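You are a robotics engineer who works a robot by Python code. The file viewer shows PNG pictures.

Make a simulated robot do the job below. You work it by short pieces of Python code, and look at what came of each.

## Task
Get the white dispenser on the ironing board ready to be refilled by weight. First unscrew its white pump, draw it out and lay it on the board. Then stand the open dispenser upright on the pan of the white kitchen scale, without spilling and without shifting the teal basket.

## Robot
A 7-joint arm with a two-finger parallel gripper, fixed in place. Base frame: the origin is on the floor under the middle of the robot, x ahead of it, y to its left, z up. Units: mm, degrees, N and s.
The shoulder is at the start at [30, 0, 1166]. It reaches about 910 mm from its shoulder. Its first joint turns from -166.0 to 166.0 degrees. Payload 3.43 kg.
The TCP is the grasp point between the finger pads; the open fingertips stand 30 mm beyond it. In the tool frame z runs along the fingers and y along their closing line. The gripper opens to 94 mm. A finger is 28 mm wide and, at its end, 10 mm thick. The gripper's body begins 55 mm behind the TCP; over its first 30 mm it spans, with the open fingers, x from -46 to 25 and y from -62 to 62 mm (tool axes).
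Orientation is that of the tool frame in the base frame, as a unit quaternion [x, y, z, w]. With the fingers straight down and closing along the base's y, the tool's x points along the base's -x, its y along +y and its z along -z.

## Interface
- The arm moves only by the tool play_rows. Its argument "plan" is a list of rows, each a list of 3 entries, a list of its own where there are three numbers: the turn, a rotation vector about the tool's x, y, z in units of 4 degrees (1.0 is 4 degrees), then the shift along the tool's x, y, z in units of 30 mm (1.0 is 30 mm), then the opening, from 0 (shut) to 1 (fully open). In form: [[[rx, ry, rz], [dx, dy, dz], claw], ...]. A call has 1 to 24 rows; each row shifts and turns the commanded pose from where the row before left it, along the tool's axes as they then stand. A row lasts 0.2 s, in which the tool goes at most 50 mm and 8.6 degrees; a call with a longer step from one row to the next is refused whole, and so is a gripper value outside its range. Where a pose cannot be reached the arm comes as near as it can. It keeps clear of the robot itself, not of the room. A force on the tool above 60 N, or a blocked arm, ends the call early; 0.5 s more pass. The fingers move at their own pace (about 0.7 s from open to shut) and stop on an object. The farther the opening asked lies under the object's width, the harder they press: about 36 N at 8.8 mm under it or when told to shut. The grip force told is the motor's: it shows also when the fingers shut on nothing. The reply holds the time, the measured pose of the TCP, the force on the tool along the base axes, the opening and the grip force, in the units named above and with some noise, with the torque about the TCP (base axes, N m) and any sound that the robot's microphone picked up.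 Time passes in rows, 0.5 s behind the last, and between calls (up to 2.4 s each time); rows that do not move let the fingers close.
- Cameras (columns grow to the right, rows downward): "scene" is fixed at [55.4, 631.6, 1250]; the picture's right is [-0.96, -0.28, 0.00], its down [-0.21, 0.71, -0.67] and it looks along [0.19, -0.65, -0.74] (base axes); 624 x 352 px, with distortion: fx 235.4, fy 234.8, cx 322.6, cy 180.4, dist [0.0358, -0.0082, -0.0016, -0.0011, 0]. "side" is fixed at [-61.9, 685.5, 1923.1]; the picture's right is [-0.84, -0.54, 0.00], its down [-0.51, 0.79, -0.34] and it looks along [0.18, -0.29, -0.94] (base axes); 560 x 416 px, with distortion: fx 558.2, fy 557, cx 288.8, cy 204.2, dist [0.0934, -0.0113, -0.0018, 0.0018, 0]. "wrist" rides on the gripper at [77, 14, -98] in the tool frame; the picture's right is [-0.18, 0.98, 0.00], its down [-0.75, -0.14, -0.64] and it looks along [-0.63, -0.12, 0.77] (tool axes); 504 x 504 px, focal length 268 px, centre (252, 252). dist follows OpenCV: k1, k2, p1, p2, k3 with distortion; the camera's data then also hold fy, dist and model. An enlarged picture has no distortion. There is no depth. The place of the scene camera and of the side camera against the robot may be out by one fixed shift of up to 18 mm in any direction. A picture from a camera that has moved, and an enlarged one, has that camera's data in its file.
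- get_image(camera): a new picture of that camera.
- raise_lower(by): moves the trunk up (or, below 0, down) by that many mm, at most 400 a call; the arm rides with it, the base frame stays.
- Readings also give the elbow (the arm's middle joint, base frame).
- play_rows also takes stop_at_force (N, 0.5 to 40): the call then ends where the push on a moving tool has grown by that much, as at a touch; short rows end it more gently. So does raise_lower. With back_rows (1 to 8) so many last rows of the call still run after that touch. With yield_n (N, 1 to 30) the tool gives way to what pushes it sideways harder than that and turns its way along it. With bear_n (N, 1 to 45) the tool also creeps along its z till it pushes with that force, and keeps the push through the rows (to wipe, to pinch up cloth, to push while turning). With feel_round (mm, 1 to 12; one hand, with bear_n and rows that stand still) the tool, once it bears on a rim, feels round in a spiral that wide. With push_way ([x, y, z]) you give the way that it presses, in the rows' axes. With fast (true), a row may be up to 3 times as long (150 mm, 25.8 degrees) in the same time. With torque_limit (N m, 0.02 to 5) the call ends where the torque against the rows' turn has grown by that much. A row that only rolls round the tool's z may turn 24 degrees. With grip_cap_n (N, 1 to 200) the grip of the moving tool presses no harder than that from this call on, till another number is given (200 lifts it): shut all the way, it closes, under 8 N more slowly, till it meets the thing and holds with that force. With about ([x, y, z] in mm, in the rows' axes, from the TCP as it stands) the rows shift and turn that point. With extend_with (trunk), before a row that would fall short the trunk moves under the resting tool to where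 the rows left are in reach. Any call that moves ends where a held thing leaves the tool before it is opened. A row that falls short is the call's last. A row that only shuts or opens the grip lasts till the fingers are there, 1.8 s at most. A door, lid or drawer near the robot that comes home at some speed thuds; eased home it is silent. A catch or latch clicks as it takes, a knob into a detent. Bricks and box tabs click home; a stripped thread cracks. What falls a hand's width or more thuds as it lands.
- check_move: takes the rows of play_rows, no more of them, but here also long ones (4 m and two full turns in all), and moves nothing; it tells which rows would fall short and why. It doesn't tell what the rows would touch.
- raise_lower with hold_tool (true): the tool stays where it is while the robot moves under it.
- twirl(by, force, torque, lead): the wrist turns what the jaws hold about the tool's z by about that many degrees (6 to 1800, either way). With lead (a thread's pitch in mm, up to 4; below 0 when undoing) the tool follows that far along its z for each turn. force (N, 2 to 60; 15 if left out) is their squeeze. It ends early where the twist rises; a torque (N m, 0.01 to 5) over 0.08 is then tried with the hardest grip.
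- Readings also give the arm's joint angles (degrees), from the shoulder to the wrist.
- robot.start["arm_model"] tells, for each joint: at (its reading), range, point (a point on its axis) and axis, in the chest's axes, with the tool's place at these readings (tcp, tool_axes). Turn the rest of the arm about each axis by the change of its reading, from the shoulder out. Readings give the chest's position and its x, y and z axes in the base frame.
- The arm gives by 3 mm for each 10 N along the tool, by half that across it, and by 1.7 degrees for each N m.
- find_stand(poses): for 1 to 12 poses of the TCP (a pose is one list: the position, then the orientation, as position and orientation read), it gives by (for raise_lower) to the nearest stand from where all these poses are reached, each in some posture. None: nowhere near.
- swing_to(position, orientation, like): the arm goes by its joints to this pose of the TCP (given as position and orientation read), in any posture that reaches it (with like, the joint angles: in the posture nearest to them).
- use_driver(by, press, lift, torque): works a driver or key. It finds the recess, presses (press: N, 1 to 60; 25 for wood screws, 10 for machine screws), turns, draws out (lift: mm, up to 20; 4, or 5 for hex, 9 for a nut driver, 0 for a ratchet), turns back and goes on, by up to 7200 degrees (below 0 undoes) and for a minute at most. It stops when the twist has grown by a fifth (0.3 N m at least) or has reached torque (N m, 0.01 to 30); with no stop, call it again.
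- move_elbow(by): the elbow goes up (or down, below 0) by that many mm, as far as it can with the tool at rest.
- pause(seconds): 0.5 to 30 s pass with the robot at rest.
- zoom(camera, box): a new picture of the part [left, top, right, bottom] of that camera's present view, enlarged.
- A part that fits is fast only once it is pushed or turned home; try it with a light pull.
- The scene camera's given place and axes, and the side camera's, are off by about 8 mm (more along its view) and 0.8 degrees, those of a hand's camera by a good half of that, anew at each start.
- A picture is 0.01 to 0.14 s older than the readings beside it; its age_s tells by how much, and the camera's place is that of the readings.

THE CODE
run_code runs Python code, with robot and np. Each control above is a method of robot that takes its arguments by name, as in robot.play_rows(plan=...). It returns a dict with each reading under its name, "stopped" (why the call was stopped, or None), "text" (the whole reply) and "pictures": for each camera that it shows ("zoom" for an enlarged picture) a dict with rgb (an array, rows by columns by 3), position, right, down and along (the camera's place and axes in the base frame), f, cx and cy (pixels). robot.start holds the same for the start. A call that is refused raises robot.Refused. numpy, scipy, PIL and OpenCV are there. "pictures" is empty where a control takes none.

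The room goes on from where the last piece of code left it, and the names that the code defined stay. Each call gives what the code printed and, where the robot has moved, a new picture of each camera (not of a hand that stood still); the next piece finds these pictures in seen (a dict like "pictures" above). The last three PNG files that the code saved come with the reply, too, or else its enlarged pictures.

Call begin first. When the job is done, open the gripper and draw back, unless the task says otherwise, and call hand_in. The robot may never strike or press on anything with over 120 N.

Request:
begin()

```text
The code runs in /workdir/runs/start0.
clock: 0.0
position: [241.8, 409.5, 1068.4]
orientation: [-0.001, 1.0, 0.001, 0.0]
force: [-0.6, 0.9, 1.0]
wrist_torque: [-0.02, 0.02, -0.01]
grip_width: 94.1
grip_force: 0.1
joint angles: [-63.5, 25.8, -1.1, 107.8, 0.7, 46.5, 62.0]
elbow: [114.0, 173.2, 1479.3]
trunk travel left (down, up): [-175.0, 415.0]
chest position: [0.7, 0.8, 1165.6]
chest axes: [[1.0, 0.0004, 0.0], [-0.0004, 1.0, 0.0], [0.0, 0.0, 1.0]]
at 0 s; pictures: scene, wrist, side
```

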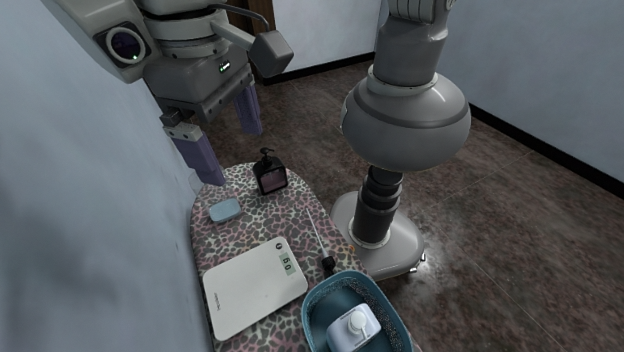

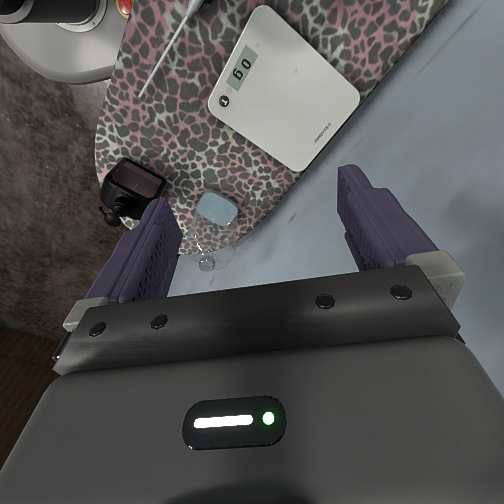

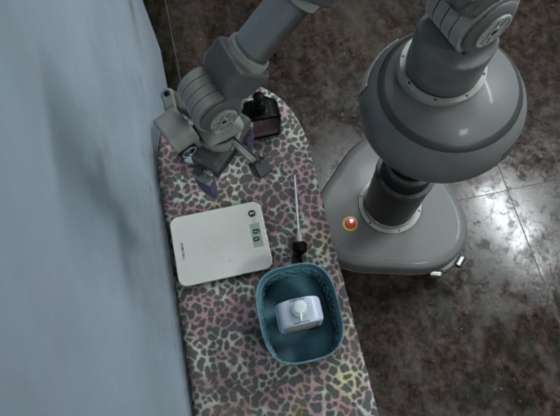

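```python
import numpy as np, json
from PIL import Image
s=robot.start
for k,v in s.items():
    if k!='pictures': print(k,v)
for c,p in s['pictures'].items():
    print(c,{k:v for k,v in p.items() if k!='rgb'})
z=robot.zoom(camera='side',box=[230,240,370,380]); Image.fromarray(z['pictures']['zoom']['rgb']).save('a.png')
print({k:v for k,v in z['pictures']['zoom'].items() if k!='rgb'}, z['pictures']['zoom']['rgb'].shape)
z=robot.zoom(camera='scene',box=[290,250,430,352]); Image.fromarray(z['pictures']['zoom']['rgb']).save('b.png')
z=robot.zoom(camera='scene',box=[180,130,400,352]); Image.fromarray(z['pictures']['zoom']['rgb']).save('c.png')
```

```text
stopped None
text clock: 0.0
position: [241.8, 409.5, 1068.4]
orientation: [-0.001, 1.0, 0.001, 0.0]
force: [-0.6, 0.9, 1.0]
wrist_torque: [-0.02, 0.02, -0.01]
grip_width: 94.1
grip_force: 0.1
joint angles: [-63.5, 25.8, -1.1, 107.8, 0.7, 46.5, 62.0]
elbow: [114.0, 173.2, 1479.3]
trunk travel left (down, up): [-175.0, 415.0]
chest position: [0.7, 0.8, 1165.6]
chest axes: [[1.0, 0.0004, 0.0], [-0.0004, 1.0, 0.0], [0.0, 0.0, 1.0]]
clock 0.0
position [241.8, 409.5, 1068.4]
orientation [-0.001, 1.0, 0.001, 0.0]
force [-0.6, 0.9, 1.0]
wrist_torque [-0.02, 0.02, -0.01]
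grip_width 94.1
grip_force 0.1
joint angles [-63.5, 25.8, -1.1, 107.8, 0.7, 46.5, 62.0]
elbow [114.0, 173.2, 1479.3]
trunk travel left (down, up) [-175.0, 415.0]
chest position [0.7, 0.8, 1165.6]
chest axes [[1.0, 0.0004, 0.0], [-0.0004, 1.0, 0.0], [0.0, 0.0, 1.0]]
arm_model {'at': [-63.51, 25.77, -1.09, 107.77, 0.65, 46.46, 62.04], 'range': [[-164.0, 164.0], [-84.0, 118.0], [-147.0, 147.0], [2.0, 147.0], [-164.0, 164.0], [-115.0, 115.0], [-172.0, 172.0]], 'point': [[30.0, 0.0, -165.4], [30.0, 0.0, 0.2], [51.1, 42.5, 98.6], [116.3, 171.5, 311.7], [164.5, 263.4, 264.9], [242.1, 409.8, 107.5], [242.1, 409.8, 37.5]], 'axis': [[0.0, 0.0, -1.0], [-0.895, 0.4461, 0.0], [0.1939, 0.3891, 0.9005], [-0.8872, 0.4614, -0.0083], [0.3396, 0.6405, -0.6888], [-0.8835, 0.4683, -0.0001], [0.0001, 0.0001, -1.0]], 'slides': [False, False, False, False, False, False, False], 'tcp': [242.1, 409.8, -97.5], 'tool_axes': [[-1.0, -0.0006, -0.0001], [-0.0006, 1.0, 0.0001], [0.0001, 0.0001, -1.0]]}
scene {'position': array([  55.4,  631.6, 1250. ]), 'right': array([-0.9595, -0.2818,  0.    ]), 'down': array([-0.2083,  0.7093, -0.6734]), 'along': array([ 0.1898, -0.6462, -0.7392]), 'f': 235.4, 'cx': 322.6, 'cy': 180.4, 'fy': 234.8, 'dist': array([ 0.0358, -0.0082, -0.0016, -0.0011,  0.    ]), 'model': 'radial', 'age_s': 0.105}
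wrist {'position': array([ 166.1,  425.2, 1166.2]), 'right': array([ 1.822e-01,  9.833e-01, -1.000e-04]), 'down': array([ 0.7536, -0.1396,  0.6424]), 'along': array([ 0.6315, -0.1171, -0.7665]), 'f': 267.5, 'cx': 252.0, 'cy': 252.0, 'age_s': 0.025}
side {'position': array([ -61.9,  685.5, 1923.1]), 'right': array([-0.8426, -0.5385,  0.    ]), 'down': array([-0.5059,  0.7915, -0.3428]), 'along': array([ 0.1846, -0.2888, -0.9394]), 'f': 558.2, 'cx': 288.8, 'cy': 204.2, 'fy': 557.0, 'dist': array([ 0.0934, -0.0113, -0.0018,  0.0018,  0.    ]), 'model': 'radial', 'age_s': 0.065}
{'position': array([ -61.9,  685.5, 1923.1]), 'right': array([-0.8426, -0.5385,  0.    ]), 'down': array([-0.5059,  0.7915, -0.3428]), 'along': array([ 0.1846, -0.2888, -0.9394]), 'f': 1660.5, 'cx': 246.9, 'cy': -106.7, 'age_s': 0.065} (414, 560, 3)
at 0 s; pictures: a.png, b.png, c.png
```

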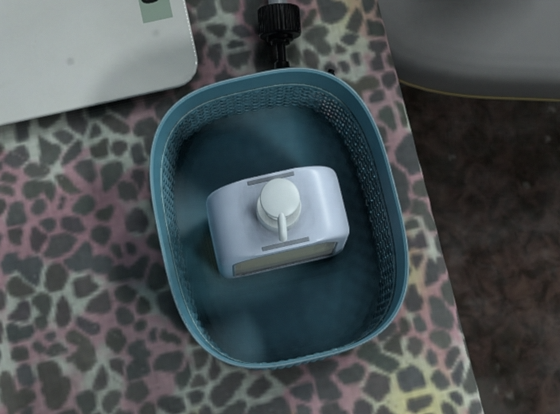

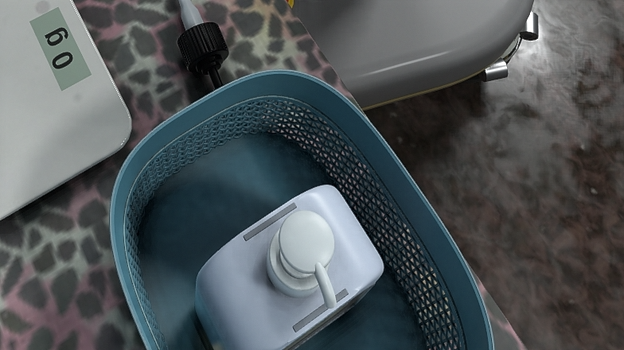

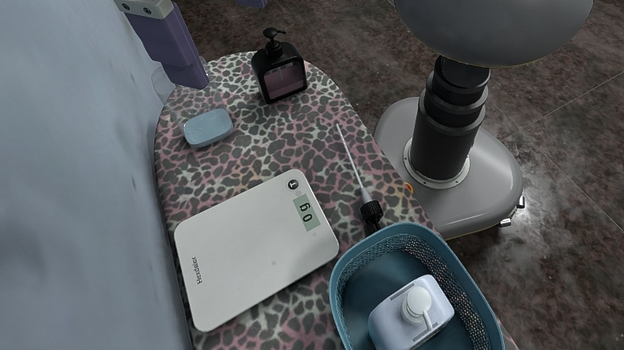

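```python
import cv2
from scipy.spatial.transform import Rotation as R
def ray(p,u,v):
    if 'dist' in p and p.get('dist') is not None:
        K=np.array([[p['f'],0,p['cx']],[0,p.get('fy',p['f']),p['cy']],[0,0,1]])
        x,y=cv2.undistortPoints(np.array([[[u,v]]],float),K,np.array(p['dist'],float))[0,0]
    else:
        x=(u-p['cx'])/p['f']; y=(v-p['cy'])/p['f']
    d=x*np.array(p['right'])+y*np.array(p['down'])+np.array(p['along'])
    return np.array(p['position'],float), d/np.linalg.norm(d)
def onz(p,u,v,z):
    o,d=ray(p,u,v); return o+d*(z-o[2])/d[2]
def tri(*obs):
    A=np.zeros((3,3));b=np.zeros(3);rs=[]
    for p,u,v in obs:
        o,d=ray(p,u,v);M=np.eye(3)-np.outer(d,d);A+=M;b+=M@o;rs.append((o,M))
    X=np.linalg.solve(A,b)
    return X,[round(float(np.linalg.norm(M@(X-o))),1) for o,M in rs]
def proj(p,X):
    X=np.array(X,float)-p['position']
    x=X@p['right'];y=X@p['down'];z=X@p['along']
    x=x/z;y=y/z
    if 'dist' in p:
        k1,k2,p1,p2,k3=p['dist'];r2=x*x+y*y;k=1+k1*r2+k2*r2*r2+k3*r2**3
        x,y=x*k+2*p1*x*y+p2*(r2+2*x*x),y*k+p1*(r2+2*y*y)+2*p2*x*y
    return np.array([p['f']*x+p['cx'],p.get('fy',p['f'])*y+p['cy']])
S=robot.start['pictures']
sc,sd,wr=S['scene'],S['side'],S['wrist']
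np.set_printoptions(precision=1,suppress=True)
print('scale btn',tri((sc,278.5,246),(sd,252,213),(wr,224,101)))
print('soap',tri((sc,225,209),(wr,217,207)))
print('pump top',tri((sc,358.5,319.5),(sd,300,308)))
print('black collar',tri((sc,328,262),(sd,299,246)))
print('tube end',tri((sc,307,208),(sd,295,176),(wr,140,96)))
print('scale corner',tri((sc,307,288),(sd,271,265),(wr,262,6)))
print('scale corner',tri((sc,218,340),(sd,180,284),(wr,359,98)))
print('scale corner',tri((sc,203,273),(sd,171,219),(wr,304,170)))
print('dark',tri((sc,264,151),(sd,258,96)))
```

```text
scale btn (array([260.8, 357.2, 618.6]), [7.8, 4.7, 4.0])
soap (array([475.7, 288.8, 619.5]), [8.6, 8.6])
pump top (array([ 22.7, 510.1, 753.3]), [2.6, 2.6])
black collar (array([120.3, 353.9, 585.8]), [0.3, 0.3])
tube end (array([223.3, 216.2, 628.9]), [6.3, 3.3, 3.1])
scale corner (array([146.7, 444.3, 623.7]), [6.0, 5.2, 2.5])
scale corner (array([299.6, 597.9, 623. ]), [8.2, 6.2, 4.5])
scale corner (array([403.6, 487.3, 652.2]), [8.7, 8.7, 4.6])
dark (array([377. , 147.2, 775.5]), [7.5, 7.5])
at 0 s; pictures: none, as the robot has not moved
```

```python
for u,v in [(193,415),(160,160),(375,415),(310,160)]: print(onz(sd,u,v,600))
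print('wall floor',[onz(sd,u,v,0) for u,v in [(144,0),(165,80)]])
st=dict(robot.start)
def upd(r,pr=True):
    global st
    st=r
    if pr: print('t',r.get('clock'),'pos',r['position'],'q',r['orientation'],'F',r['force'],'T',r['wrist_torque'],'w',r['grip_width'],'gf',r['grip_force'],'J',r['joint angles'],'stop',r['stopped'])
    return r
def Rdown(yaw):
    # tool z down, tool x at angle yaw in base
    c,s=np.cos(np.radians(yaw)),np.sin(np.radians(yaw))
    x=np.array([c,s,0]);z=np.array([0,0,-1.]);y=np.cross(z,x)
    return R.from_matrix(np.c_[x,y,z])
cmd={'p':np.array(st['position'],float),'R':R.from_quat(st['orientation']),'g':1.0}
def rows_to(p0,R0,p1,R1,g,step=40,astep=7):
    d=np.array(p1,float)-p0; rv=(R0.inv()*R1).as_rotvec()
    n=int(max(1,np.ceil(np.linalg.norm(d)/step),np.ceil(np.degrees(np.linalg.norm(rv))/astep)))
    rows=[];Rc=R0
    for i in range(n):
        rows.append([list(map(float,np.degrees(rv)/n/4)),list(map(float,Rc.inv().apply(d/n)/30)),float(g)])
        Rc=Rc*R.from_rotvec(rv/n)
    return rows
def cur(): return np.array(st['position'],float),R.from_quat(st['orientation'])
def go(p=None,Rt=None,g=None,step=40,astep=7,pr=True,**kw):
    p0,R0=cur()
    if p is None:p=p0
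    if Rt is None:Rt=R0
    if g is not None: cmd['g']=g
    rows=rows_to(p0,R0,p,Rt,cmd['g'],step,astep)
    for i in range(0,len(rows),24):
        r=upd(robot.play_rows(plan=rows[i:i+24],**kw),pr)
        if r['stopped']: break
    return r
def chk(p,Rt):
    p0,R0=cur()
    rows=rows_to(p0,R0,p,Rt,cmd['g'],1000,90)
    return robot.check_move(plan=rows)['text']
print(chk([20,440,1000],Rdown(225)))
print(chk([20,440,1000],Rdown(135)))
print(chk([20,510,760],Rdown(135)))
```

```text
[109.7 807.4 600. ]
[544.4 355.6 600. ]
[-226.   592.5  600. ]
[217.6 146.  600. ]
wall floor [array([1308.6, -342.3,    0. ]), array([1010.6,  -82.9,    0. ])]
every row is in reach
every row is in reach
every row is in reach
at 0 s; pictures: scene, wrist, side
```

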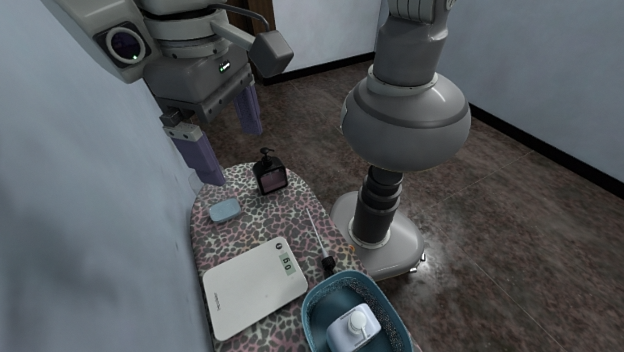

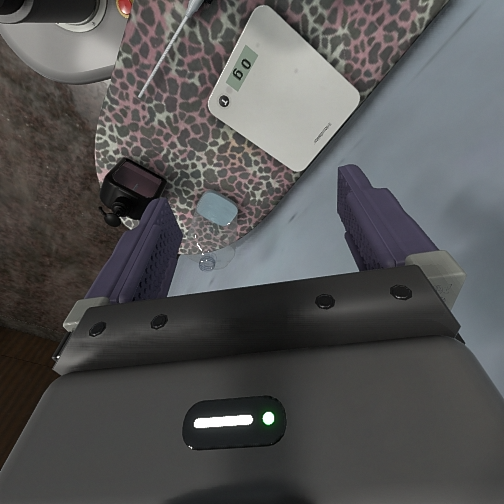

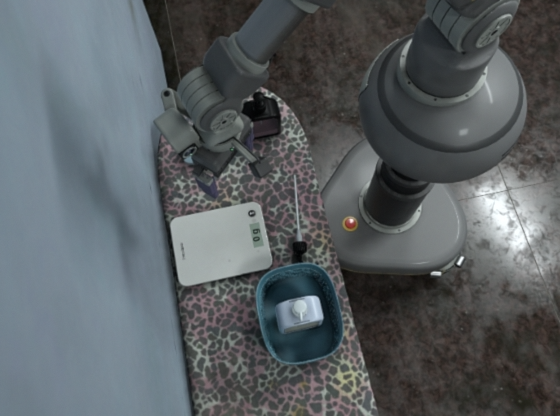

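```python
go([20,490,900],Rdown(180))
V=[]
def snap(cam='wrist'):
    r=robot.get_image(camera=cam); return r['pictures'][cam]
def zoom(cam,box,name=None):
    z=robot.zoom(camera=cam,box=[int(b) for b in box])['pictures']['zoom']
    if name: Image.fromarray(z['rgb']).save(name)
    return z
def zat(cam,X,half,name=None):
    p=snap(cam); u,v=proj(p,X); H,W=p['rgb'].shape[:2]
    hw=half*W/H
    u=min(max(u,hw),W-hw); v=min(max(v,half),H-half)
    return zoom(cam,[u-hw,v-half,u+hw,v+half],name)
w1=snap()
z1=zat('wrist',[23,510,720],70,'a.png')
```

```text
t 2.2 pos [19.5, 493.1, 898.1] q [0.0, 1.0, 0.0, 0.0] F [-0.2, 0.5, 0.0] T [-0.01, 0.02, -0.02] w 94.1 gf 0.1 J [-91.8, 48.3, -1.0, 102.8, 1.3, 29.0, 90.0] stop None
at 2 s; pictures: scene, wrist, side, a.png
```

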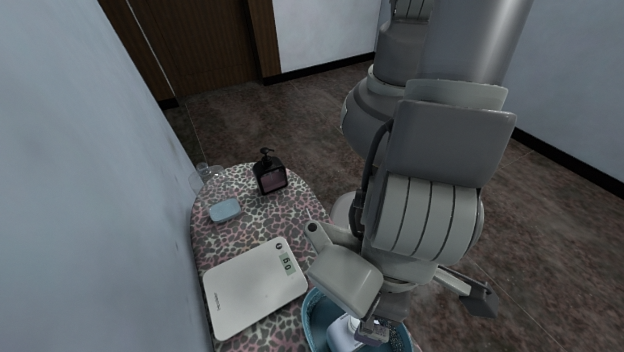

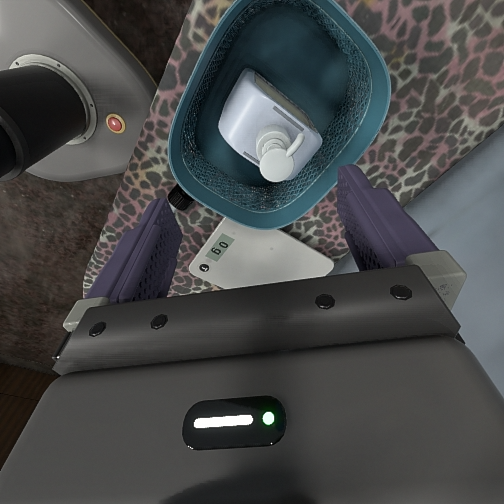

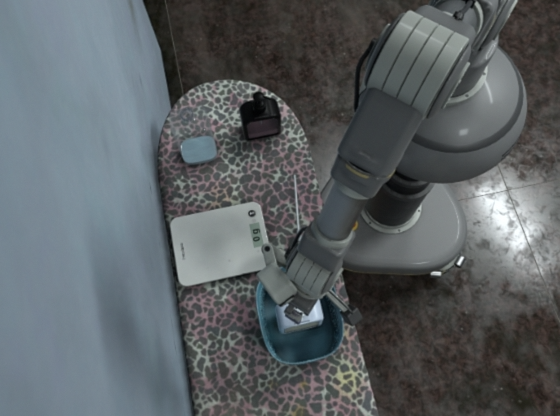

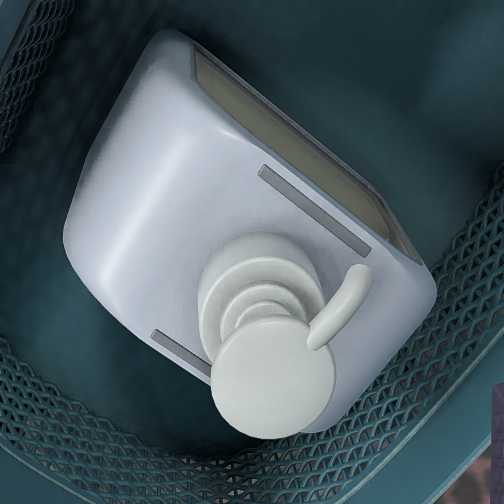

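```python
def keep(p):
    V.append(dict(p=p,pos=np.array(st['position']),q=np.array(st['orientation']))); return p
keep(w1)
CAMT=np.array([77,14,-98.])
def viewpose(target,az,el,dist,tilt_from_axis=-14):
    # camera sits at azimuth az from target, elevation el; tool x points toward az (tilted)
    th=(90-el)  # angle of the ray from vertical
    tilt=th-(40+tilt_from_axis)
    Rt=Rdown(az+10.5)*R.from_rotvec([0,np.radians(-tilt),0])
    c=np.array(target)+dist*np.array([np.cos(np.radians(el))*np.cos(np.radians(az)),np.cos(np.radians(el))*np.sin(np.radians(az)),np.sin(np.radians(el))])
    return c-Rt.apply(CAMT),Rt
T=[23,510,720]
for az,el,d in [(135,35,300),(180,35,300),(225,35,280),(135,60,280)]:
    p,Rt=viewpose(T,az,el,d); print(p,Rt.apply([0,0,1]),chk(p,Rt))
```

```text
[-64.  607.2 843.7] [ 0.4 -0.3 -0.9] every row is in reach
[-107.3  517.2  843.7] [ 0.5  0.1 -0.9] every row is in reach
[-62.6 434.5 832.2] [ 0.3  0.4 -0.9] every row is in reach
[-15.  550.1 870.1] [ 0.1 -0.  -1. ] every row is in reach
at 2 s; pictures: scene, wrist, side
```

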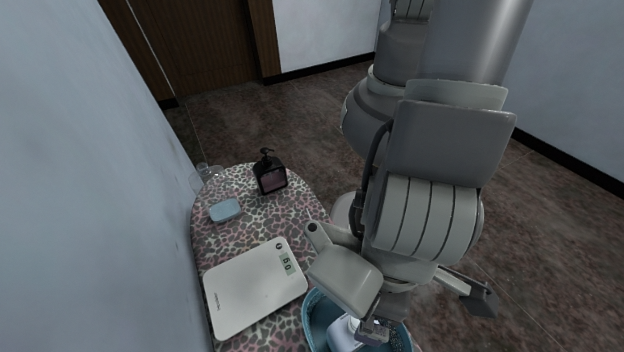

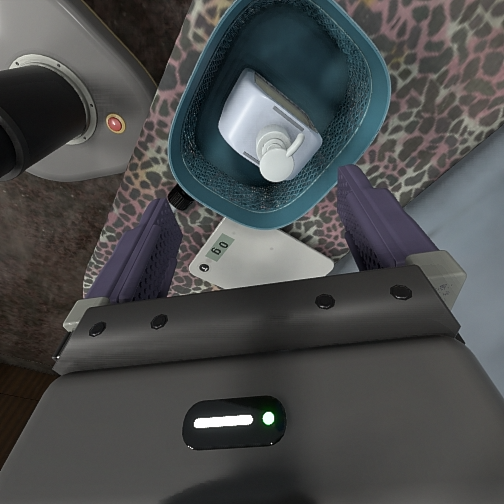

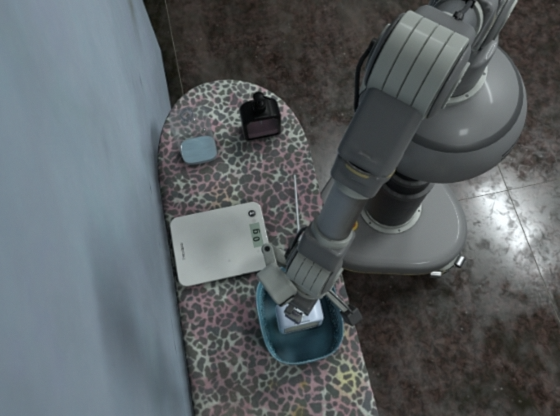

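```python
p,Rt=viewpose(T,225,35,280); go(p,Rt); w2=keep(snap()); z2=zat('wrist',[23,510,710],70,'a.png'); Image.fromarray(w2['rgb']).save('c.png')
p,Rt=viewpose(T,135,35,300); go(p,Rt); w3=keep(snap()); z3=zat('wrist',[23,510,710],70,'b.png')
```

```text
t 4.6 pos [-61.9, 432.6, 832.5] q [-0.451, 0.857, 0.116, 0.22] F [-0.6, -0.2, 0.3] T [0.0, -0.01, 0.01] w 94.1 gf 0.1 J [-143.0, 62.9, -33.9, 121.3, -14.8, -9.3, 87.8] stop None
t 8.0 pos [-63.4, 605.9, 843.3] q [0.287, 0.924, -0.074, 0.241] F [0.4, 0.8, 0.2] T [-0.01, 0.01, 0.0] w 94.1 gf 0.0 J [-111.2, 92.1, -32.2, 24.2, 13.9, 88.3, 136.6] stop None
at 8 s; pictures: scene, wrist, side, a.png, c.png, b.png
```

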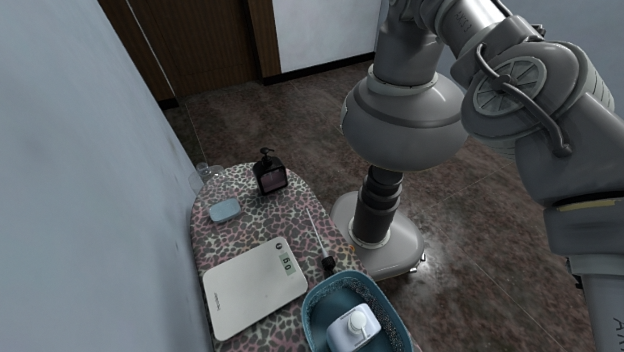

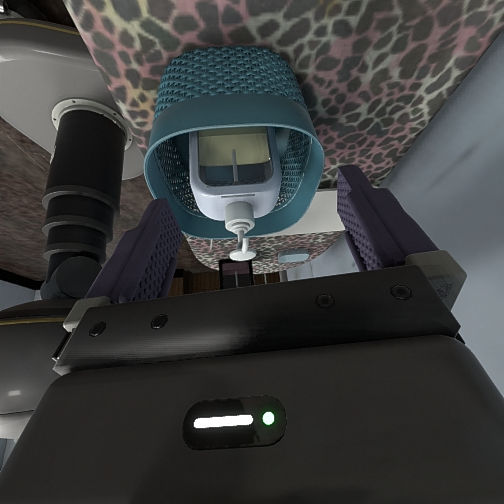

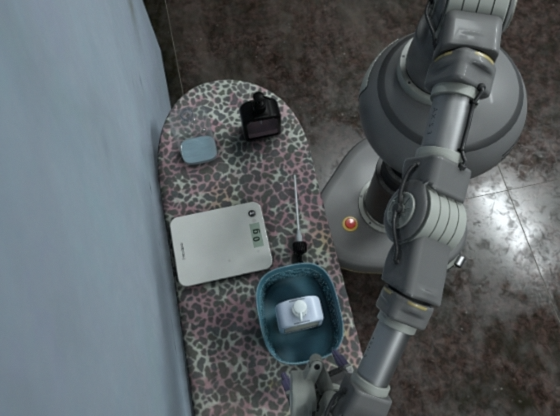

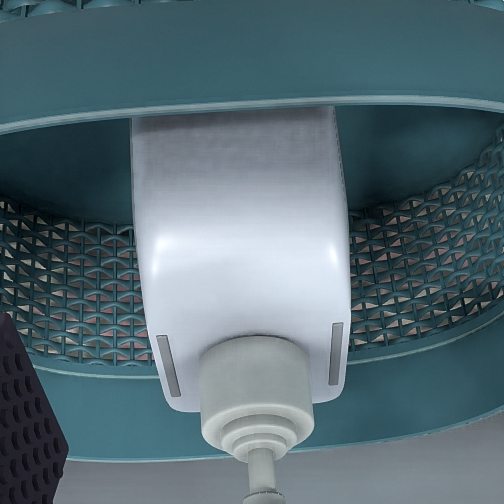

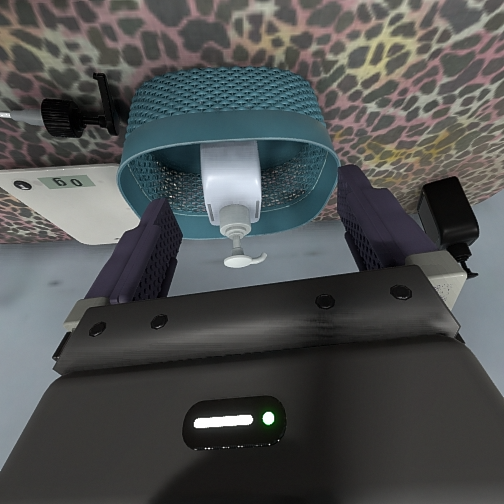

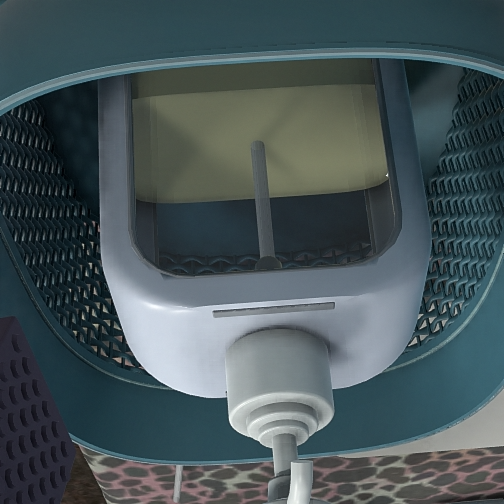

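```python
print(onz(w2,440,180,600), onz(w2,465,270,760))
z3b=zat('wrist',[23,510,740],45,'a.png')
go([-60,600,900],Rdown(140)); w4=keep(snap()); Image.fromarray(w4['rgb']).save('b.png')
go([10,520,860],Rdown(140)); w5=keep(snap()); z5=zat('wrist',[23,510,740],70,'c.png')
```

```text
[-124.3  912.4  600. ] [-104.1  989.   760. ]
t 9.5 pos [-58.5, 600.2, 899.0] q [0.341, 0.94, 0.001, 0.0] F [-0.1, 0.9, 0.7] T [0.0, 0.01, 0.0] w 94.1 gf 0.0 J [-110.9, 63.3, -22.2, 72.6, 26.6, 48.8, 122.3] stop None
t 10.7 pos [11.6, 519.9, 857.9] q [0.341, 0.94, 0.002, 0.0] F [0.4, -0.7, 0.2] T [-0.04, 0.02, -0.03] w 94.1 gf 0.1 J [-104.6, 57.6, -17.5, 95.1, 29.0, 31.7, 109.7] stop None
at 11 s; pictures: scene, wrist, side, a.png, b.png, c.png
```

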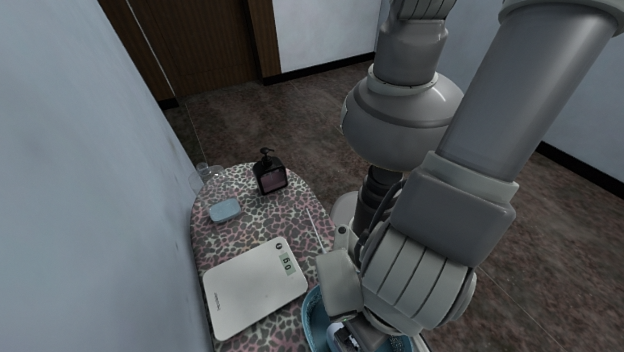

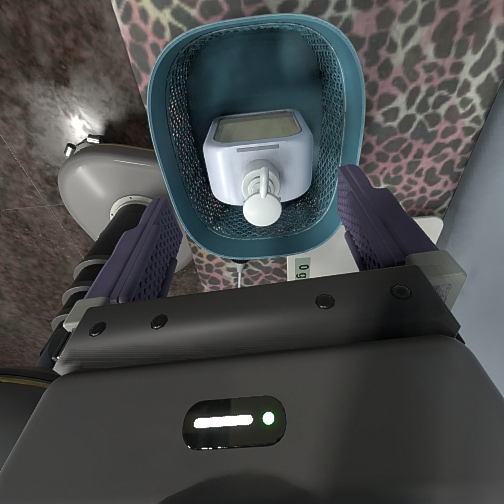

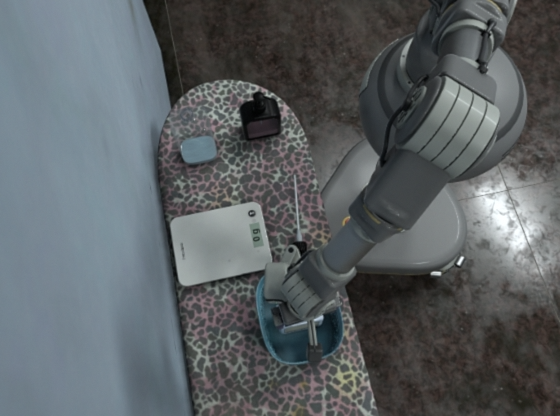

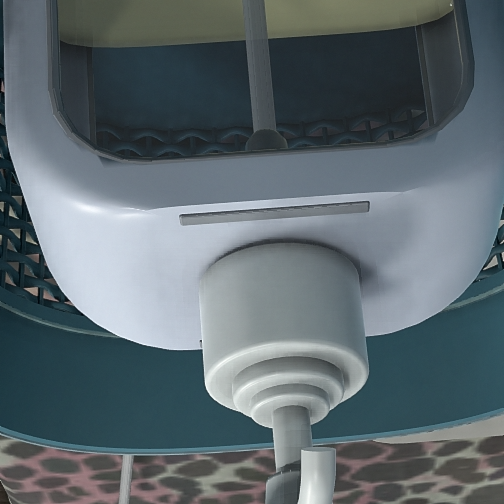

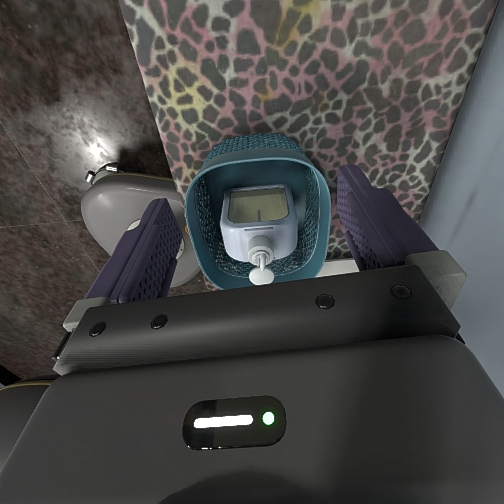

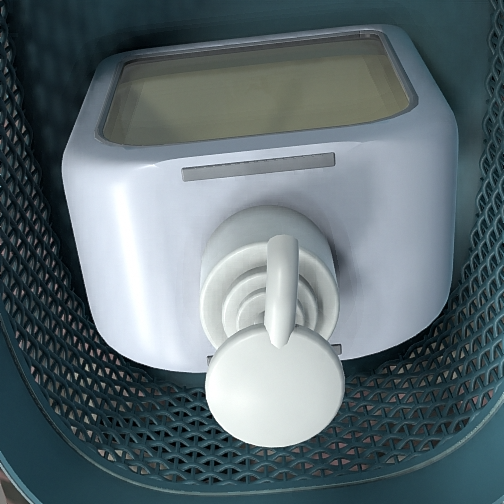

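```python
print('head',tri((z1,272,377),(z5,275,386),(w2,237,262),(w3,243,256),(w4,261,277)))
print('strip A',tri((z1,259,169),(z5,182,174),(z3,213,314),(z2,338,323),(z3b,180,220)))
print('strip B',tri((z1,368,253),(z5,334,159),(z3,334,305),(z2,333,385),(z3b,369,207)))
print('strip C',tri((z1,154,334),(z2,162,335)))
print('collar top',tri((z1,262,312),(z5,269,299),(z3,281,407),(z2,257,423),(z3b,287,371)))
print('tip',tri((z1,360,272),(z5,283,243),(w2,266,254),(z3b,318,450)))
# SIFT-like matching on the board, by warping to a plane
def ortho(p,z,x0,y0,x1,y1,s=1.0):
    xs=np.arange(x0,x1,1/s);ys=np.arange(y1,y0,-1/s)
    X,Y=np.meshgrid(xs,ys);P=np.stack([X,Y,np.full_like(X,z)],-1)-p['position']
    x=P@p['right'];y=P@p['down'];zz=P@p['along'];x=x/zz;y=y/zz
    if 'dist' in p:
        k1,k2,p1,p2,k3=p['dist'];r2=x*x+y*y;k=1+k1*r2+k2*r2*r2+k3*r2**3
        x,y=x*k+2*p1*x*y+p2*(r2+2*x*x),y*k+p1*(r2+2*y*y)+2*p2*x*y
    u=p['f']*x+p['cx'];v=p.get('fy',p['f'])*y+p['cy'];u[zz<=0]=-1
    return cv2.remap(p['rgb'],u.astype('f4'),v.astype('f4'),cv2.INTER_LINEAR)
ims=[ortho(p,600,-300,200,400,900,0.7) for p in [w1,w2,w3,w4,w5,sd]]
Image.fromarray(np.vstack([np.hstack(ims[:3]),np.hstack(ims[3:])])).save('a.png')
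```

```text
head (array([ 27.3, 509.9, 796.9]), [1.5, 0.6, 0.7, 1.8, 0.5])
strip A (array([ -1. , 514.6, 743.5]), [1.9, 0.9, 1.3, 0.2, 1.3])
strip B (array([ 22.4, 538.2, 743.4]), [1.5, 0.8, 1.0, 0.3, 1.2])
strip C (array([ 30.7, 481.2, 744.3]), [0.1, 0.1])
collar top (array([ 26.6, 510.6, 762.1]), [2.6, 0.8, 1.3, 0.9, 1.8])
tip (array([ 11. , 530.8, 790.4]), [1.5, 0.4, 1.0, 1.7])
at 11 s; pictures: a.png
```

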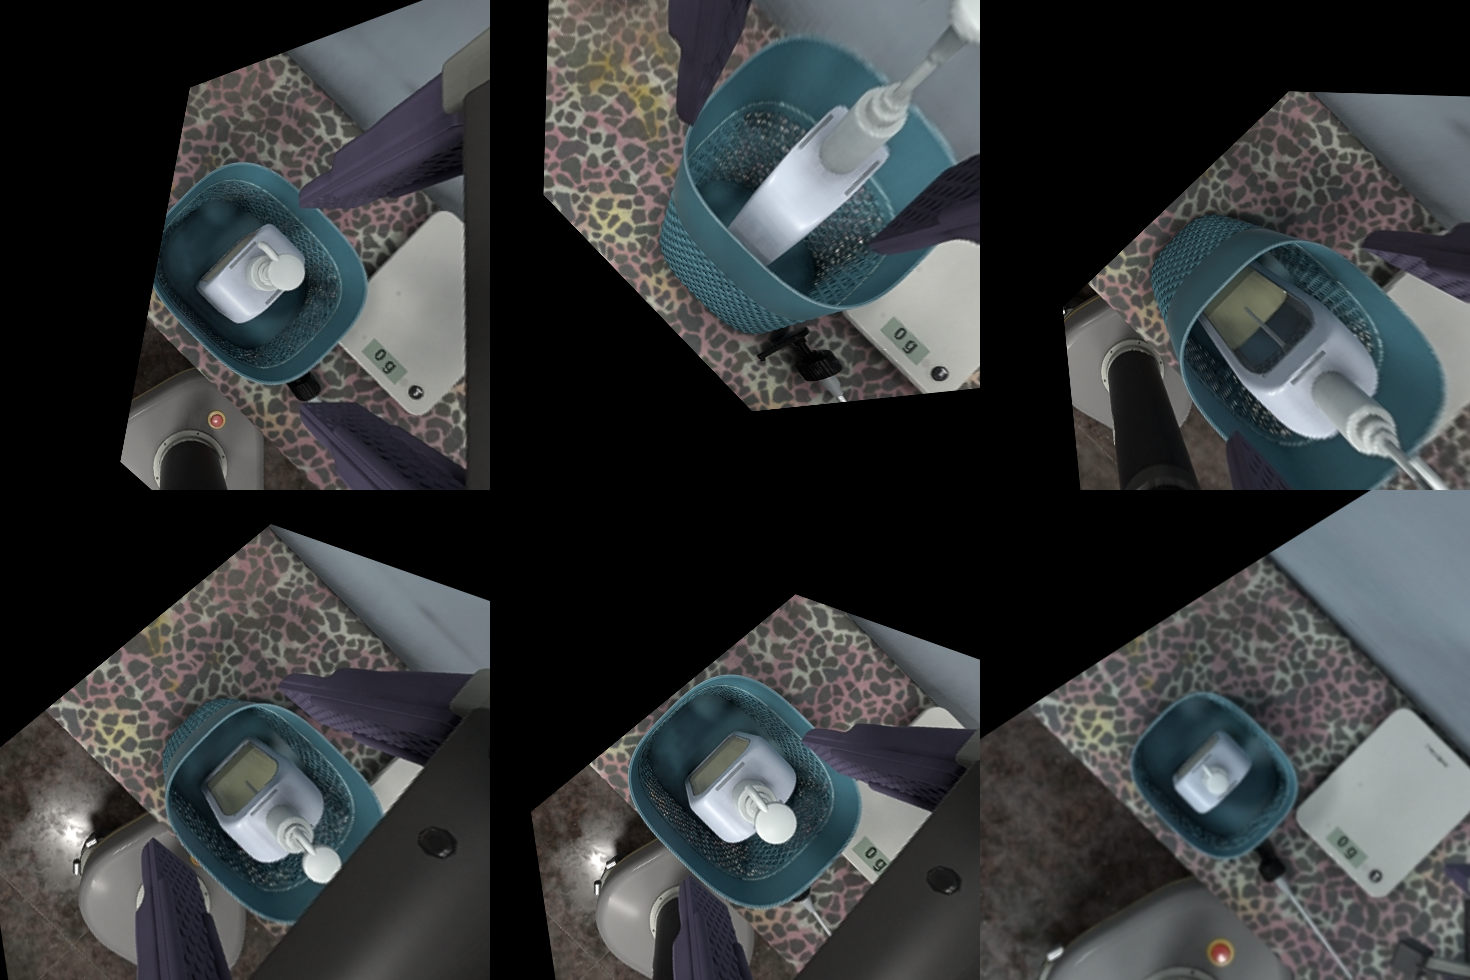

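```python
go([10,520,900],Rdown(180))
go([10,520,900],Rdown(250)); w6=keep(snap()); z6=zat('wrist',[27,510,760],60,'a.png')
go([50,500,900],Rdown(315)); w7=keep(snap()); z7=zat('wrist',[27,510,760],60,'b.png')
go([200,450,880],Rdown(270)); w8=keep(snap()); Image.fromarray(w8['rgb']).save('c.png')
go([260,420,880],Rdown(200)); w9=keep(snap())
```

```text
t 12.5 pos [7.6, 520.0, 903.2] q [0.002, 1.0, 0.001, -0.001] F [-0.2, 0.1, -0.2] T [0.0, 0.02, 0.0] w 94.1 gf 0.1 J [-99.8, 51.1, -10.4, 96.2, 14.7, 34.1, 81.1] stop None
t 15.2 pos [9.5, 519.6, 900.4] q [-0.572, 0.82, -0.001, -0.001] F [0.3, -1.2, 0.6] T [0.03, -0.01, -0.01] w 94.1 gf 0.2 J [-88.0, 51.2, 5.9, 95.9, -8.3, 33.5, 28.9] stop None
t 17.7 pos [50.4, 501.7, 900.1] q [0.924, -0.382, 0.0, 0.002] F [-0.6, -0.6, 0.4] T [-0.02, -0.03, -0.02] w 94.1 gf 0.0 J [-72.3, 51.4, 20.9, 100.5, -29.9, 33.9, -23.7] stop None
t 19.7 pos [198.9, 449.9, 878.4] q [-0.706, 0.708, 0.002, 0.0] F [-0.1, -0.1, 0.4] T [0.01, 0.03, 0.0] w 94.1 gf 0.1 J [-61.1, 50.5, 10.7, 104.8, -18.6, 26.4, -5.2] stop None
t 22.3 pos [261.1, 419.0, 882.5] q [-0.176, 0.984, 0.001, 0.001] F [-0.3, -0.2, -0.1] T [0.01, 0.01, 0.02] w 94.1 gf 0.1 J [-63.7, 49.5, -3.3, 105.3, 6.0, 25.2, 35.9] stop None
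at 22 s; pictures: scene, wrist, side, a.png, b.png, c.png
```

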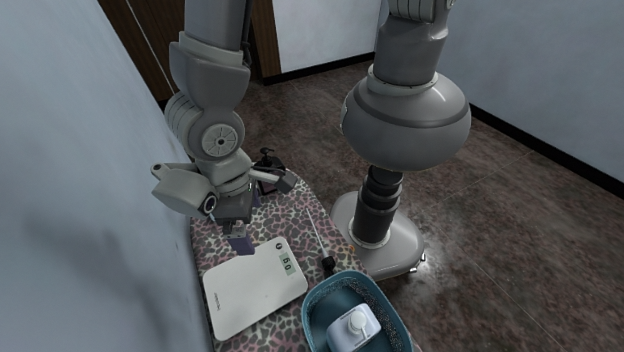

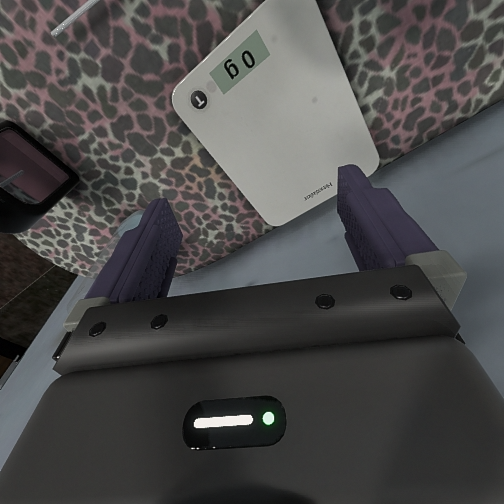

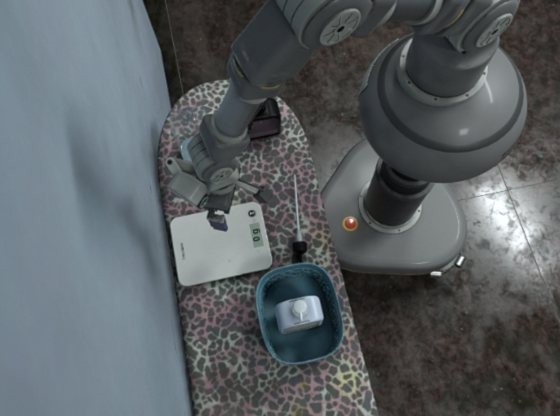

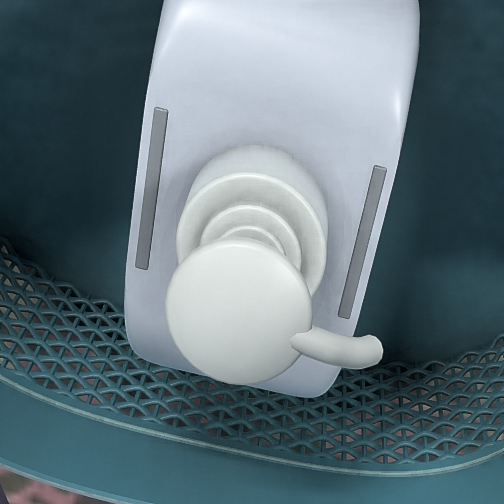

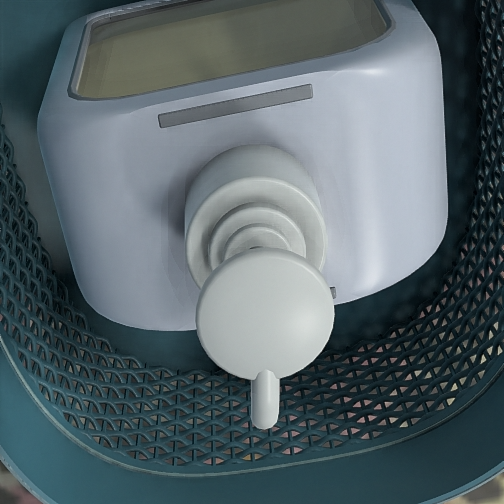

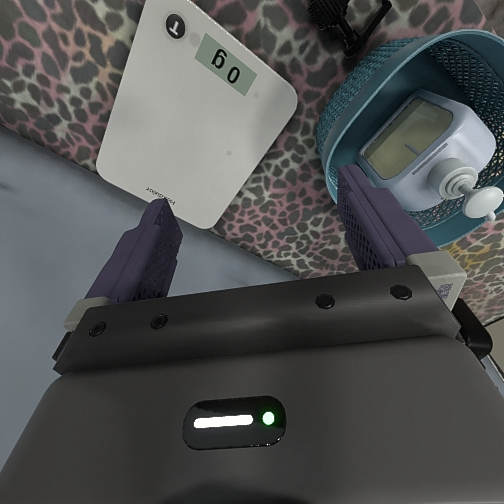

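```python
from scipy.optimize import least_squares
Ws=[w1,w2,w3,w4,w5,w6,w7,w8,w9]
hand=np.zeros((504,504),np.uint8)+255
cv2.fillPoly(hand,[np.array([[0,504],[0,330],[60,300],[160,192],[188,230],[175,290],[350,268],[332,160],[360,160],[470,260],[504,330],[504,504]])],0)
sift=cv2.SIFT_create(contrastThreshold=0.02)
X0,Y0,X1,Y1=-300,150,550,950
feats=[]
for p in Ws:
    o=ortho(p,615,X0,Y0,X1,Y1,1.0); pm=dict(p); pm['rgb']=hand; m=ortho(pm,615,X0,Y0,X1,Y1,1.0)
    g=cv2.cvtColor(o,cv2.COLOR_RGB2GRAY); m=cv2.erode(m,np.ones((9,9)))
    k,d=sift.detectAndCompute(g,(m>200).astype('u1')*255)
    P=np.array([[X0+a.pt[0],Y1-a.pt[1],615] for a in k]); feats.append((P,d))
M=[]
bf=cv2.BFMatcher()
for i in range(len(Ws)):
    for j in range(i+1,len(Ws)):
        ms=[m for m,n in bf.knnMatch(feats[i][1],feats[j][1],k=2) if m.distance<0.7*n.distance and np.linalg.norm(feats[i][0][m.queryIdx]-feats[j][0][m.trainIdx])<40]
        zs=[]
        for m in ms:
            a=proj(Ws[i],feats[i][0][m.queryIdx]);b=proj(Ws[j],feats[j][0][m.trainIdx])
            X,e=tri((Ws[i],*a),(Ws[j],*b))
            if e[0]<4: M.append((i,a,j,b,X)); zs.append(X[2])
        if zs: print(i,j,len(zs),np.percentile(zs,[25,50,75]))
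```

```text
0 1 48 [639.2 639.8 644. ]
0 2 121 [634.3 635.  635.5]
0 3 286 [626.1 626.6 627. ]
0 4 116 [622.  622.9 624. ]
0 5 263 [600.6 603.2 606.5]
0 6 149 [616.  616.8 617.4]
0 7 107 [623.1 623.5 624.1]
0 8 60 [625.8 626.5 627.6]
1 2 48 [633.8 634.  634.1]
1 3 212 [630.8 631.6 632.1]
1 4 18 [634.4 634.6 635. ]
1 5 288 [637.  638.2 639.7]
1 6 154 [630.1 631.1 631.9]
1 7 75 [630.4 630.9 631.3]
1 8 35 [633.3 633.6 633.9]
2 3 226 [639.1 641.3 644. ]
2 4 224 [634.4 635.3 636.1]
2 5 162 [629.  629.5 630.1]
2 6 224 [628.7 629.1 629.4]
2 7 196 [628.9 629.2 629.4]
2 8 122 [629.7 630.3 630.7]
3 4 103 [626.3 627.  628.1]
3 5 381 [620.2 620.9 623.3]
3 6 178 [622.5 623.4 623.7]
3 7 75 [624.8 625.  625.2]
3 8 12 [626.7 627.  627.2]
4 5 140 [615.3 616.2 617.5]
4 6 255 [621.  621.2 621.4]
4 7 235 [624.4 624.6 624.8]
4 8 176 [626.6 627.1 627.5]
5 6 277 [614.8 618.1 619.1]
5 7 182 [625.6 626.4 627. ]
5 8 72 [630.4 630.7 645.9]
6 7 293 [631.2 632.1 633.1]
6 8 217 [642.7 643.3 643.8]
7 8 403 [620.  627.8 637.2]
at 22 s; pictures: none, as the robot has not moved
```

```python
def camfix(p,x):
    # correction in the camera's own frame
    A=np.c_[p['right'],p['down'],p['along']]
    U,_,Vt=np.linalg.svd(A);A=U@Vt
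    A2=A@R.from_rotvec(x[3:6]).as_matrix()
    q=dict(p);q['position']=p['position']+A@x[:3];q['right'],q['down'],q['along']=A2.T
    return q
rng=np.random.default_rng(0)
from collections import defaultdict
G=defaultdict(list)
for m in M: G[(m[0],m[2])].append(m)
GG={}
for k,l in G.items():
    idx=rng.permutation(len(l))[:80]
    GG[k]=(np.array([l[i][1] for i in idx]),np.array([l[i][3] for i in idx]))
def rays(p,uv):
    d=np.outer((uv[:,0]-p['cx'])/p['f'],p['right'])+np.outer((uv[:,1]-p['cy'])/p['f'],p['down'])+p['along']
    return p['position'],d
def res(x,ret=False):
    C=[camfix(camfix(p,x[:6]),x[7+6*i:13+6*i]) for i,p in enumerate(Ws)]
    out=[]
    for (i,j),(a,b) in GG.items():
        o,d=rays(C[i],a);Pa=o+d*((x[6]-o[2])/d[:,2])[:,None]
        o,d=rays(C[j],b);Pb=o+d*((x[6]-o[2])/d[:,2])[:,None]
        out.append((Pa-Pb)[:,:2].ravel())
    out=np.concatenate(out)
    if ret: return out
    pri=(x[7:].reshape(-1,6)/np.array([.4,.4,.4,.001,.001,.001])).ravel()
    return np.r_[np.sign(out)*np.sqrt(np.log1p(out**2/0.5)),pri,x[:3]/5,x[3:6]/0.01]
x0=np.zeros(7+6*len(Ws));x0[6]=627
def res0(x): return res(np.r_[x,np.zeros(6*len(Ws))],True)
s0=least_squares(res0,x0[:7],loss='cauchy',x_scale=[1,1,1,.003,.003,.003,1]); print(s0.x[:3],np.degrees(s0.x[3:6]),s0.x[6],np.median(abs(s0.fun)))
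x0[:7]=s0.x
s1=least_squares(res,x0,x_scale=np.r_[[1,1,1,.003,.003,.003,1],np.tile([1,1,1,.003,.003,.003],len(Ws))],max_nfev=30)
np.set_printoptions(precision=2)
print(s1.x[:3],np.degrees(s1.x[3:6]),s1.x[6],np.median(abs(res(s1.x,True))))
print(s1.x[7:].reshape(-1,6)*[1,1,1,57,57,57])
XC=s1.x[:6]
F=lambda p:camfix(p,XC)
def triF(*o): return tri(*[(F(p),u,v) for p,u,v in o])
print('head',triF((z1,272,377),(z5,275,386),(w2,237,262),(w3,243,256),(w4,261,277),(z6,240,311),(z7,265,312)))
print('strip A',triF((z1,259,169),(z5,182,174),(z3,213,314),(z2,338,323),(z3b,180,220),(z6,380,167)))
print('strip B',triF((z1,368,253),(z5,334,159),(z3,334,305),(z2,333,385),(z3b,369,207),(z6,344,318)))
print('strip C',triF((z1,154,334),(z2,162,335),(z6,161,108),(z7,312,91)))
print('strip D',triF((z2,175,396),(z6,142,269),(z7,159,121)))
print('collar top',triF((z1,262,312),(z5,269,299),(z3,281,407),(z2,257,423),(z3b,287,371)))
print('tip',triF((z1,360,272),(z5,283,243),(w2,266,254),(z3b,318,450),(z6,378,345),(z7,265,425)))
print('btn',triF((w8,175,26),(w9,199,99),(wr,224,101)))
```

```text
[-0.7  2.8 -7.1] [-0.7  0.2  0.1] 638.4341413624519 0.6382893795646609
[-0.51  4.34 -7.97] [-0.64  0.13  0.31] 639.8206665789514 0.11867351072771726
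[[ 0.16  0.08  0.62  0.02  0.02  0.08]
 [-0.14  0.28 -0.37 -0.04  0.    0.03]
 [-0.22  0.47 -0.21 -0.01  0.05  0.06]
 [-0.02 -0.42 -0.31  0.07 -0.03  0.04]
 [ 0.49  0.07  0.04  0.07  0.1  -0.01]
 [-0.5   0.12  0.46 -0.15  0.01 -0.05]
 [-0.18  0.21  0.33 -0.01 -0.04  0.  ]
 [ 0.5  -0.35 -0.66  0.04 -0.1  -0.11]
 [-0.1  -0.41  0.04  0.01  0.   -0.06]]
head (array([ 27.85, 508.82, 805.  ]), [0.7, 0.5, 0.6, 1.1, 1.3, 1.5, 1.0])
strip A (array([ -0.72, 514.14, 750.25]), [0.4, 0.5, 0.6, 0.2, 0.6, 0.9])
strip B (array([ 23.04, 538.14, 750.46]), [0.3, 0.8, 0.5, 0.0, 0.6, 1.0])
strip C (array([ 32.16, 480.79, 750.34]), [1.1, 0.3, 0.6, 0.5])
strip D (array([ 55.8 , 504.49, 750.36]), [0.3, 0.6, 0.5])
collar top (array([ 27.39, 509.92, 769.35]), [1.3, 0.3, 0.8, 0.6, 1.0])
tip (array([ 10.81, 530.59, 798.41]), [0.7, 1.2, 0.7, 1.2, 1.6, 0.6])
btn (array([256.13, 360.42, 649.73]), [0.9, 0.9, 1.4])
at 22 s; pictures: none, as the robot has not moved
```

```python
def plane_view(p,O,U,Wv,ur,vr,s):
    us=np.arange(ur[0],ur[1],1/s);vs=np.arange(vr[1],vr[0],-1/s)
    A,B=np.meshgrid(us,vs);P=np.array(O)+A[...,None]*np.array(U)+B[...,None]*np.array(Wv)-p['position']
    zz=P@p['along'];x=P@p['right']/zz;y=P@p['down']/zz
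    if 'dist' in p:
        k1,k2,p1,p2,k3=p['dist'];r2=x*x+y*y;k=1+k1*r2+k2*r2*r2+k3*r2**3
        x,y=x*k+2*p1*x*y+p2*(r2+2*x*x),y*k+p1*(r2+2*y*y)+2*p2*x*y
    u=p['f']*x+p['cx'];v=p.get('fy',p['f'])*y+p['cy'];u[zz<=0]=-1
    return cv2.remap(p['rgb'],u.astype('f4'),v.astype('f4'),cv2.INTER_CUBIC)
def grid(im,ur,vr,s,d=10):
    im=im.copy();ov=im.copy()
    for u in range(int(np.ceil(ur[0]/d))*d,int(ur[1]),d):
        cv2.line(ov,(int((u-ur[0])*s),0),(int((u-ur[0])*s),im.shape[0]),(255,0,0) if u==0 else (255,255,0),1)
    for v in range(int(np.ceil(vr[0]/d))*d,int(vr[1]),d):
        cv2.line(ov,(0,int((vr[1]-v)*s)),(im.shape[1],int((vr[1]-v)*s)),(255,0,0) if v==0 else (255,255,0),1)
    im=cv2.addWeighted(im,0.7,ov,0.3,0)
    for u in range(int(np.ceil(ur[0]/d))*d,int(ur[1]),d): cv2.putText(im,str(u),(int((u-ur[0])*s)+1,10),0,0.3,(255,60,60),1)
    for v in range(int(np.ceil(vr[0]/d))*d,int(vr[1]),d): cv2.putText(im,str(v),(0,int((vr[1]-v)*s)-1),0,0.3,(255,60,60),1)
    return im
def pv(p,O,U,Wv,ur,vr,s,d=10): return grid(plane_view(p,O,U,Wv,ur,vr,s),ur,vr,s,d)
C=np.array([27.6,509.4,0]);a=np.radians(45.2);EU=np.array([np.cos(a),np.sin(a),0]);EV=np.array([-np.sin(a),np.cos(a),0]);EZ=np.array([0,0,1.])
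ims=[pv(F(z3),C,EU,EZ,(-50,50),(680,820),5),pv(F(z2),C,EV,EZ,(-50,50),(680,820),5),pv(F(z3),C+EV*25,EU,EZ,(-50,50),(680,820),5)]
Image.fromarray(np.hstack(ims)).save('a.png')
ims=[pv(F(z),C+EZ*h,EU,EV,(-50,50),(-50,50),5) for z,h in [(z6,804),(z6,769),(z6,745),(z7,804),(z7,769),(z7,740)]]
Image.fromarray(np.vstack([np.hstack(ims[:3]),np.hstack(ims[3:])])).save('b.png')
ims=[pv(F(z),C+EZ*h,EU,EV,(-120,120),(-120,120),2,20) for z,h in [(w1,735),(w5,735),(w7,735),(w2,735),(w3,735),(w6,735)]]
Image.fromarray(np.vstack([np.hstack(ims[:3]),np.hstack(ims[3:])])).save('c.png')
```

```text
at 22 s; pictures: a.png, b.png, c.png
```

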